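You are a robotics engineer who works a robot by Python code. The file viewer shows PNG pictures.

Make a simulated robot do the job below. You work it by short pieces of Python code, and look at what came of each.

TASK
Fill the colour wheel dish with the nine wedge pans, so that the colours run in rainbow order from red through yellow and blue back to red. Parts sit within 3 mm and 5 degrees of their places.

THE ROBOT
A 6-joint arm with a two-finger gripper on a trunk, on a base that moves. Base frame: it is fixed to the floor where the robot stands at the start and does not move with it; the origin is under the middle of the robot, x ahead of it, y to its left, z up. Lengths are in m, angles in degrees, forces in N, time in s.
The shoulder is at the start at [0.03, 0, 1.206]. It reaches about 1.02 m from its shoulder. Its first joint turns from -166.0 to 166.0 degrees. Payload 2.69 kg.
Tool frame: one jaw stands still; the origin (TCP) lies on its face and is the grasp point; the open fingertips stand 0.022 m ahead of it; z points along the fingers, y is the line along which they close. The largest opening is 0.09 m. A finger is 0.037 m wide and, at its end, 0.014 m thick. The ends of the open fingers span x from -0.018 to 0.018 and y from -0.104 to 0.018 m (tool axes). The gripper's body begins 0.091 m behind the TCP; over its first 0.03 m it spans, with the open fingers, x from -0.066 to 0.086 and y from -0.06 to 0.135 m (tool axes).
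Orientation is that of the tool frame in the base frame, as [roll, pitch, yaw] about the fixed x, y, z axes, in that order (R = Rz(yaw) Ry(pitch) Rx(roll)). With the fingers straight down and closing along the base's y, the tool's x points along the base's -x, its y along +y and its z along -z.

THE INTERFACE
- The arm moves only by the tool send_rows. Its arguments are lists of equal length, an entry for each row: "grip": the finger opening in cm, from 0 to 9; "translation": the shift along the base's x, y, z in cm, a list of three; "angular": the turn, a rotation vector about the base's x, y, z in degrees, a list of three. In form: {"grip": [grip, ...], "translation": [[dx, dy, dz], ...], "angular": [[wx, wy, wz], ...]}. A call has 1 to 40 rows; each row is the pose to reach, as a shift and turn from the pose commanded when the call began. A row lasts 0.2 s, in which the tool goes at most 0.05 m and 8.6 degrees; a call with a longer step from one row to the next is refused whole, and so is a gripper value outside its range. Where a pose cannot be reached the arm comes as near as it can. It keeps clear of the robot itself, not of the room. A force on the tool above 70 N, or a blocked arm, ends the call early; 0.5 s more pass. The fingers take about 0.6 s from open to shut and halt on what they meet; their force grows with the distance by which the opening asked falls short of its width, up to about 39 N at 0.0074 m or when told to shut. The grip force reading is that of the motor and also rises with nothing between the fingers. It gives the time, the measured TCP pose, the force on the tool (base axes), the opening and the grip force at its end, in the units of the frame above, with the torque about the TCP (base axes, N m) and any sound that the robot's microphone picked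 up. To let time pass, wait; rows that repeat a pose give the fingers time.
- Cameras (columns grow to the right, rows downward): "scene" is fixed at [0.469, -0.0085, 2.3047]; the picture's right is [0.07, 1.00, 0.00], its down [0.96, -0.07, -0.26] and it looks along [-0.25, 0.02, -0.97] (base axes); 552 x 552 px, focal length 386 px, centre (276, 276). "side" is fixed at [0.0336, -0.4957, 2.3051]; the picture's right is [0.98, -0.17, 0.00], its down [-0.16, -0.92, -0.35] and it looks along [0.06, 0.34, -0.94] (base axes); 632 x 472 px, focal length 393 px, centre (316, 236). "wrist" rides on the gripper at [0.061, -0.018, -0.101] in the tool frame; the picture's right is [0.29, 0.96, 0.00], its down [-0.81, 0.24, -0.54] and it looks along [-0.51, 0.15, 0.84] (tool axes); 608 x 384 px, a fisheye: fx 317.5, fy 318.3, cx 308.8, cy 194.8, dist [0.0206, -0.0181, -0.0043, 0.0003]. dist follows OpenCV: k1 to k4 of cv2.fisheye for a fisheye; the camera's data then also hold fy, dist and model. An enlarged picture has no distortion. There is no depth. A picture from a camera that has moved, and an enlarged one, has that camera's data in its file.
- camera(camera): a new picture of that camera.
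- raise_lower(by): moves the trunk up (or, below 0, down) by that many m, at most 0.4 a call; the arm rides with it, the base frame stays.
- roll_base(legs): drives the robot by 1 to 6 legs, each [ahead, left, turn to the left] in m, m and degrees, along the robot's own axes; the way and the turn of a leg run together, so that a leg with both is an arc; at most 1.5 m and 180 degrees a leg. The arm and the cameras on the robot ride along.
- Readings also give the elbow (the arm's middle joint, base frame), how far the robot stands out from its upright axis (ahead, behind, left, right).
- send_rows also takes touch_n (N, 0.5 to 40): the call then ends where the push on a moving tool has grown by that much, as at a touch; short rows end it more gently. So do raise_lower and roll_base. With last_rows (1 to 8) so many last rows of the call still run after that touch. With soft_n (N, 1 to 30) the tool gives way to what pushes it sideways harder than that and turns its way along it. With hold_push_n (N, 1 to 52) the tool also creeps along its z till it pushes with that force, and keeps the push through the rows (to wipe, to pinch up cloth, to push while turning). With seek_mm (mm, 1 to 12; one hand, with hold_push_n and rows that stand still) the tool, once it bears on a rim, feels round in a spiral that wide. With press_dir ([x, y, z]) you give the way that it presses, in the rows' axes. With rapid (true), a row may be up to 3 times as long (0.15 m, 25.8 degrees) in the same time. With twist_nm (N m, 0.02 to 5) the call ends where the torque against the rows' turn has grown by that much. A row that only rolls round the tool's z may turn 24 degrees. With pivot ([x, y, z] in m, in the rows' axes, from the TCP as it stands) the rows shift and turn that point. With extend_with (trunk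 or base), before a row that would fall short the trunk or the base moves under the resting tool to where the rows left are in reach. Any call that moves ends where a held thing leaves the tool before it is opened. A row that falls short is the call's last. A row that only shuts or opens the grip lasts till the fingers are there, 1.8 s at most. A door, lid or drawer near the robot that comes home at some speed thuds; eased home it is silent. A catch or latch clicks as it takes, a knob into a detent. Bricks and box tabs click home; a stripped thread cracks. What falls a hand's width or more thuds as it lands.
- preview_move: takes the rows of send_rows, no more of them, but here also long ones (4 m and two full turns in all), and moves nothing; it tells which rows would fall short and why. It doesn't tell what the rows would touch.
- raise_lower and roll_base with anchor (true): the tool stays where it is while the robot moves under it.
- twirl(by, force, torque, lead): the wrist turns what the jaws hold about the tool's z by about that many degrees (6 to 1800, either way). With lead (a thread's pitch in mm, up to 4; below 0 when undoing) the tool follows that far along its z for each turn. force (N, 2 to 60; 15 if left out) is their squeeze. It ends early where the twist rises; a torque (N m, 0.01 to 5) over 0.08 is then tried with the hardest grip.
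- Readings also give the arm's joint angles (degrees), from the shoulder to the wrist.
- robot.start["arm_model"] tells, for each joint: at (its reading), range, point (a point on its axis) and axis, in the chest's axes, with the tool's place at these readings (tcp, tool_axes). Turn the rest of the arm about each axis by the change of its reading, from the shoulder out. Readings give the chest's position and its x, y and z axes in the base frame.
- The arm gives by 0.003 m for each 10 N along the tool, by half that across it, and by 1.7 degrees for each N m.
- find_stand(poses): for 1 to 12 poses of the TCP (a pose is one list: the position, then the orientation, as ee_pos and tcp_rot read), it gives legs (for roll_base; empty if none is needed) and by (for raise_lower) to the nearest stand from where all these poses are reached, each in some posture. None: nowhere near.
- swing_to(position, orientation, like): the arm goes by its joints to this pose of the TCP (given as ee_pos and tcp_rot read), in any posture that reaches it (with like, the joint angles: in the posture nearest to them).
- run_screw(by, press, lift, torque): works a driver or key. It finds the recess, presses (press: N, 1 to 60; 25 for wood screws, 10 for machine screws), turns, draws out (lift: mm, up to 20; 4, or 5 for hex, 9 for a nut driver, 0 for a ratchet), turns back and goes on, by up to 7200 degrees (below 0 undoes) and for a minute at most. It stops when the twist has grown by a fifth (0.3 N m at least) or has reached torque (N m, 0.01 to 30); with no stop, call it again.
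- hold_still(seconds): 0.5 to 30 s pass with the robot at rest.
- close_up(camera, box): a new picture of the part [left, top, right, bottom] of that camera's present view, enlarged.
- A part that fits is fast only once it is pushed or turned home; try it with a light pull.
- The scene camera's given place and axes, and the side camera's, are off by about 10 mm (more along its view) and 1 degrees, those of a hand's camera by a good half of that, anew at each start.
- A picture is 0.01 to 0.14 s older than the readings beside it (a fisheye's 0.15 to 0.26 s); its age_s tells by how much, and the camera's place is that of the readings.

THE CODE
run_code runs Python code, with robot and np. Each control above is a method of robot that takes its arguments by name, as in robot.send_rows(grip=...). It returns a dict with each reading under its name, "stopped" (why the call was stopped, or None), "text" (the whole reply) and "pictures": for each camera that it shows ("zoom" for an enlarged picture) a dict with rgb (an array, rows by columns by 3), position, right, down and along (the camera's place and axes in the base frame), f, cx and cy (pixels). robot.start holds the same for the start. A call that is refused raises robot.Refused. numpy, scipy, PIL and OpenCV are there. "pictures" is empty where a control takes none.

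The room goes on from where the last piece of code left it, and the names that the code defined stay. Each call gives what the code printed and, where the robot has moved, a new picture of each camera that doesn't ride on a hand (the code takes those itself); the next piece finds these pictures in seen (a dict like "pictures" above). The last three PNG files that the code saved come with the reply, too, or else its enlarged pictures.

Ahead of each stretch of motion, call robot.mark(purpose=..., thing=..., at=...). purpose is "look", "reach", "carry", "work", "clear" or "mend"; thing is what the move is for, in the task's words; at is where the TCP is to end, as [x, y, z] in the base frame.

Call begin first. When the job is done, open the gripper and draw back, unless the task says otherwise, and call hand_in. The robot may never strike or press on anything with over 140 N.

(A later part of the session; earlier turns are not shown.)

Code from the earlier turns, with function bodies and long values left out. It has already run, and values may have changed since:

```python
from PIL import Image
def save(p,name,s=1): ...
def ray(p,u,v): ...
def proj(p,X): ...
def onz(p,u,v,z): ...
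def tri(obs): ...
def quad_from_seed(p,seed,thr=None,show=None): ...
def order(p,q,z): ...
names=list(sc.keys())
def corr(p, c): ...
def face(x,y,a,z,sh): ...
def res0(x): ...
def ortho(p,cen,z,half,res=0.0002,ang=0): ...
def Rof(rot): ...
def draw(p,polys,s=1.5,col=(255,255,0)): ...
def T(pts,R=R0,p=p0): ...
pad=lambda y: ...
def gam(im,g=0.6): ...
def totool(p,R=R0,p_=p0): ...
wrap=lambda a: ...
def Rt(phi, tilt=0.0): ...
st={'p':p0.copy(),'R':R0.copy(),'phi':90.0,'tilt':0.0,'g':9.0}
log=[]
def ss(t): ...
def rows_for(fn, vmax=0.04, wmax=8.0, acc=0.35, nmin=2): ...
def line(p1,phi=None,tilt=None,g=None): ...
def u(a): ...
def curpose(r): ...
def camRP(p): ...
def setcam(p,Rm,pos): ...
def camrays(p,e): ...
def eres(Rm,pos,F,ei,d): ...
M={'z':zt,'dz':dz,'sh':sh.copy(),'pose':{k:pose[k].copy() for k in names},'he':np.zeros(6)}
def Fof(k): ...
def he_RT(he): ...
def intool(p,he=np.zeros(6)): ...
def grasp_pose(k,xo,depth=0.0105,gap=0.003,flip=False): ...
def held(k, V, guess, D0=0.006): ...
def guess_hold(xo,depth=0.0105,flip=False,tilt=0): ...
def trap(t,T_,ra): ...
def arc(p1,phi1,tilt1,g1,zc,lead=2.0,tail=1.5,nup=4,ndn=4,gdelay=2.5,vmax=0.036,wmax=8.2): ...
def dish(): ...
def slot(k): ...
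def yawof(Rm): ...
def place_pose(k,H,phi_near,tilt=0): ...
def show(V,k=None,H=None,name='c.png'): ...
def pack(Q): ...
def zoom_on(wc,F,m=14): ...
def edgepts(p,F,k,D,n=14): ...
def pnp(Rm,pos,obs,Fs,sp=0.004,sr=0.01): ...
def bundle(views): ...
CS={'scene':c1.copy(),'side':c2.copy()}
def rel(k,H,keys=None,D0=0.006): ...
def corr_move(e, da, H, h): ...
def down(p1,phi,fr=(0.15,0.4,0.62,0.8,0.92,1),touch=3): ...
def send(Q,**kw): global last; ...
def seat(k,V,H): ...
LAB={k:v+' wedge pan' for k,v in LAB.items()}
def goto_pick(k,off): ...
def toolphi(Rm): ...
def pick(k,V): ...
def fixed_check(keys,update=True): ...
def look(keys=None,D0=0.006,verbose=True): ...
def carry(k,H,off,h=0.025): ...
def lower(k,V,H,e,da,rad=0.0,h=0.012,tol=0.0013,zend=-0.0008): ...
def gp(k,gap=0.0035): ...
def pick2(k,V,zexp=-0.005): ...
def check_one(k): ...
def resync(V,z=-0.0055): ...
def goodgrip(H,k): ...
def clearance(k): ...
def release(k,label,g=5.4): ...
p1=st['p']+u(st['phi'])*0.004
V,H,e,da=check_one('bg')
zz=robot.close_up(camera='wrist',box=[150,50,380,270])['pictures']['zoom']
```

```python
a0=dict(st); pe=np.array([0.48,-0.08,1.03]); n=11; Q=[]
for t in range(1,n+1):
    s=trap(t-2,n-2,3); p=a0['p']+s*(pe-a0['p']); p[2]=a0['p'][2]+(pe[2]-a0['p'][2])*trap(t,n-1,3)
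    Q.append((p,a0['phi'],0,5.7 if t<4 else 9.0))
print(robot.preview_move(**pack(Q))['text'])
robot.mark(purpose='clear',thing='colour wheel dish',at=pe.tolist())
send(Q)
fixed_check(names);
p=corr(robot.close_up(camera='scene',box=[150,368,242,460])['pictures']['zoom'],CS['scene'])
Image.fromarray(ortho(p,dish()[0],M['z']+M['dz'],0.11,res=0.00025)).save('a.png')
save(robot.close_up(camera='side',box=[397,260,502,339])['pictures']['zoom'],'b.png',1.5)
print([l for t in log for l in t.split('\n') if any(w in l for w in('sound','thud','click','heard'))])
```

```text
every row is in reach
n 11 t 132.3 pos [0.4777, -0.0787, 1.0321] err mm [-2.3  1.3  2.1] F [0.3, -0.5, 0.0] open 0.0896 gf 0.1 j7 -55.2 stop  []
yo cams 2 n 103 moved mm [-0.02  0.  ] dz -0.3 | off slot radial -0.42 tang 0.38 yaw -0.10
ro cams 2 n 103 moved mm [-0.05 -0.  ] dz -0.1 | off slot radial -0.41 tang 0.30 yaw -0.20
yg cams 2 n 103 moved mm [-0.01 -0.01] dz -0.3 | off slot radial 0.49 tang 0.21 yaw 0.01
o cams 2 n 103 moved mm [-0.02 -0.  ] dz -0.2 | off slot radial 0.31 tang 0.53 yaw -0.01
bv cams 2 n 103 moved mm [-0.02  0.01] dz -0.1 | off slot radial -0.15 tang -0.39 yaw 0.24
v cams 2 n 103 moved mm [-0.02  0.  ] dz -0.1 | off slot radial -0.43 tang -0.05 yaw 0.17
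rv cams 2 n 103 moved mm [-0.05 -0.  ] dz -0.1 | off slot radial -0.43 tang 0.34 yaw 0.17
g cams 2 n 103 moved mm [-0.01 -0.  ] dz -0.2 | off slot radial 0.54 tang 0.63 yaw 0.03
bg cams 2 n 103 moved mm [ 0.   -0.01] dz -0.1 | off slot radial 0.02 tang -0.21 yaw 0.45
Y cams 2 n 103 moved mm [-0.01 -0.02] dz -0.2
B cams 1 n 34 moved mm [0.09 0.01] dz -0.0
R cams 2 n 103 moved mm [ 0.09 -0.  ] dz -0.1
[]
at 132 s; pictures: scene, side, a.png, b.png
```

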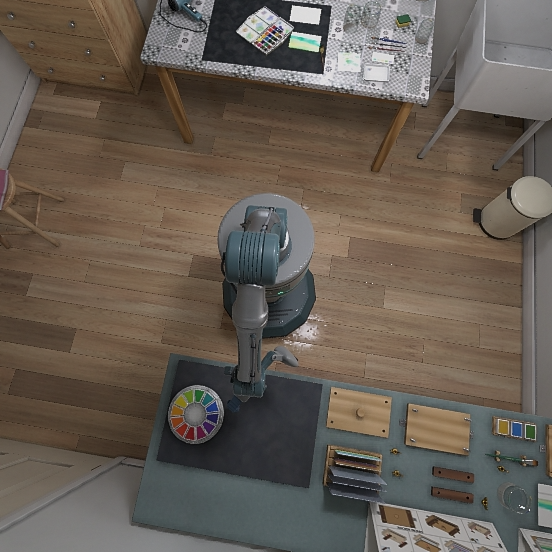

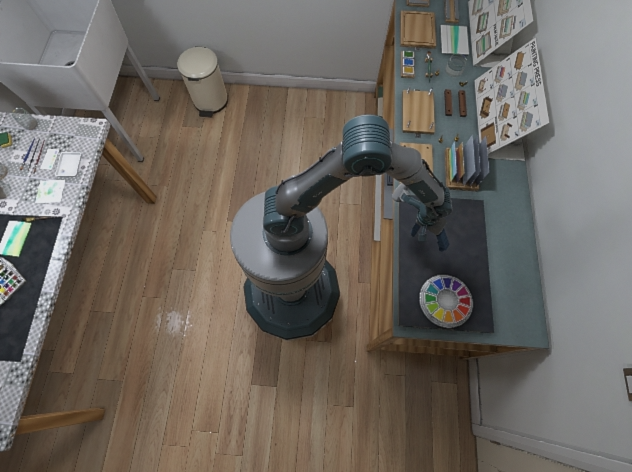

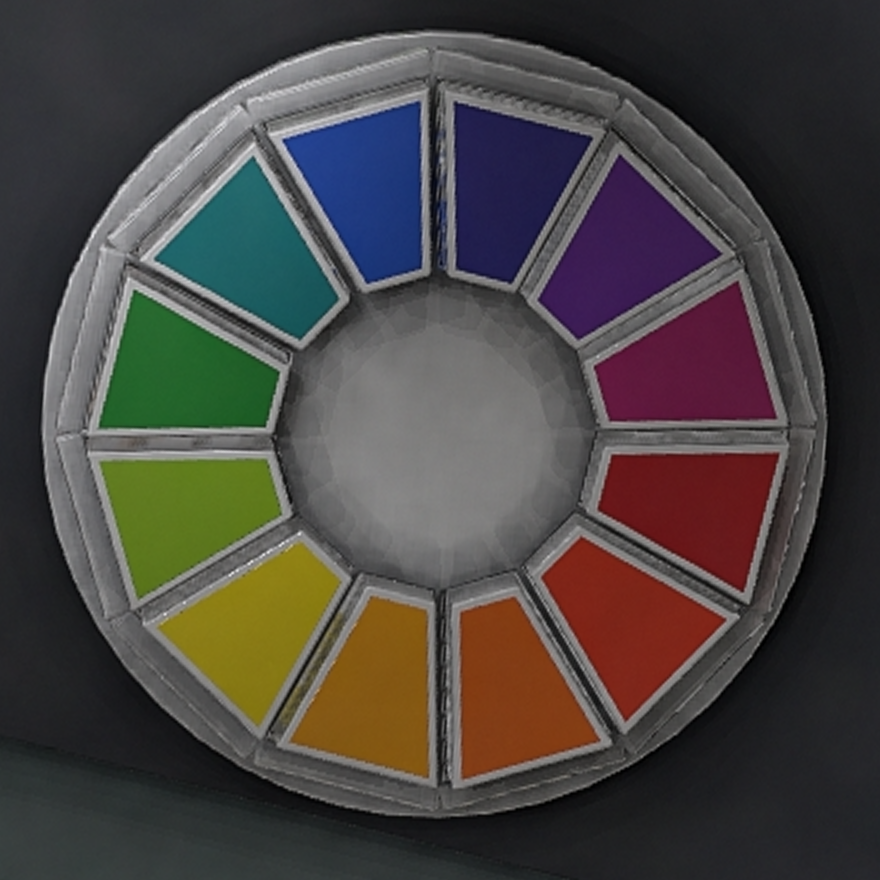

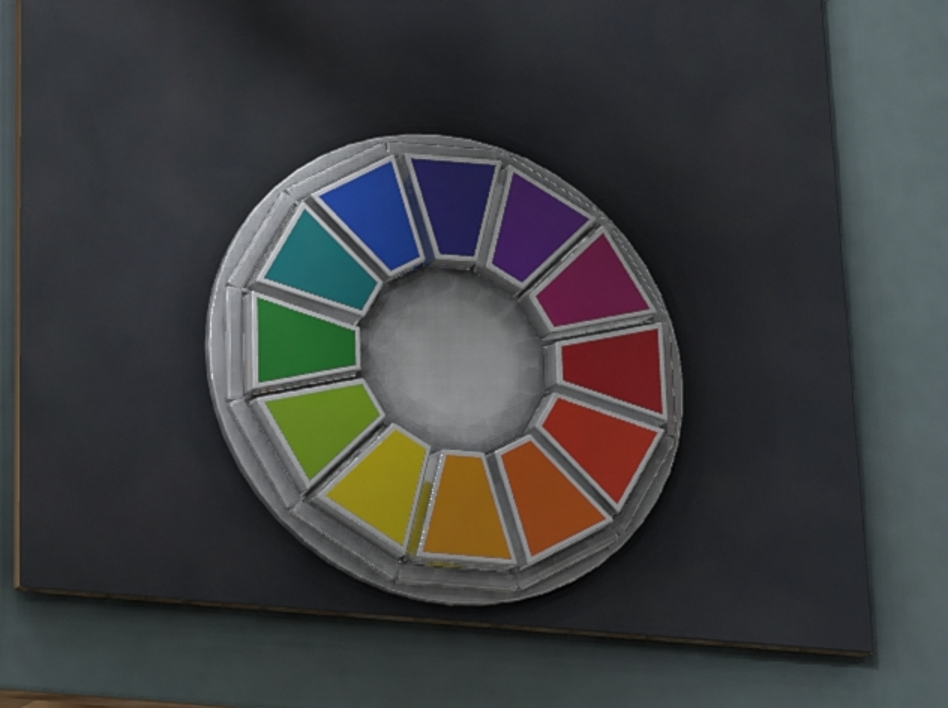

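Request:
hand_in()

```text
Handed in.
```

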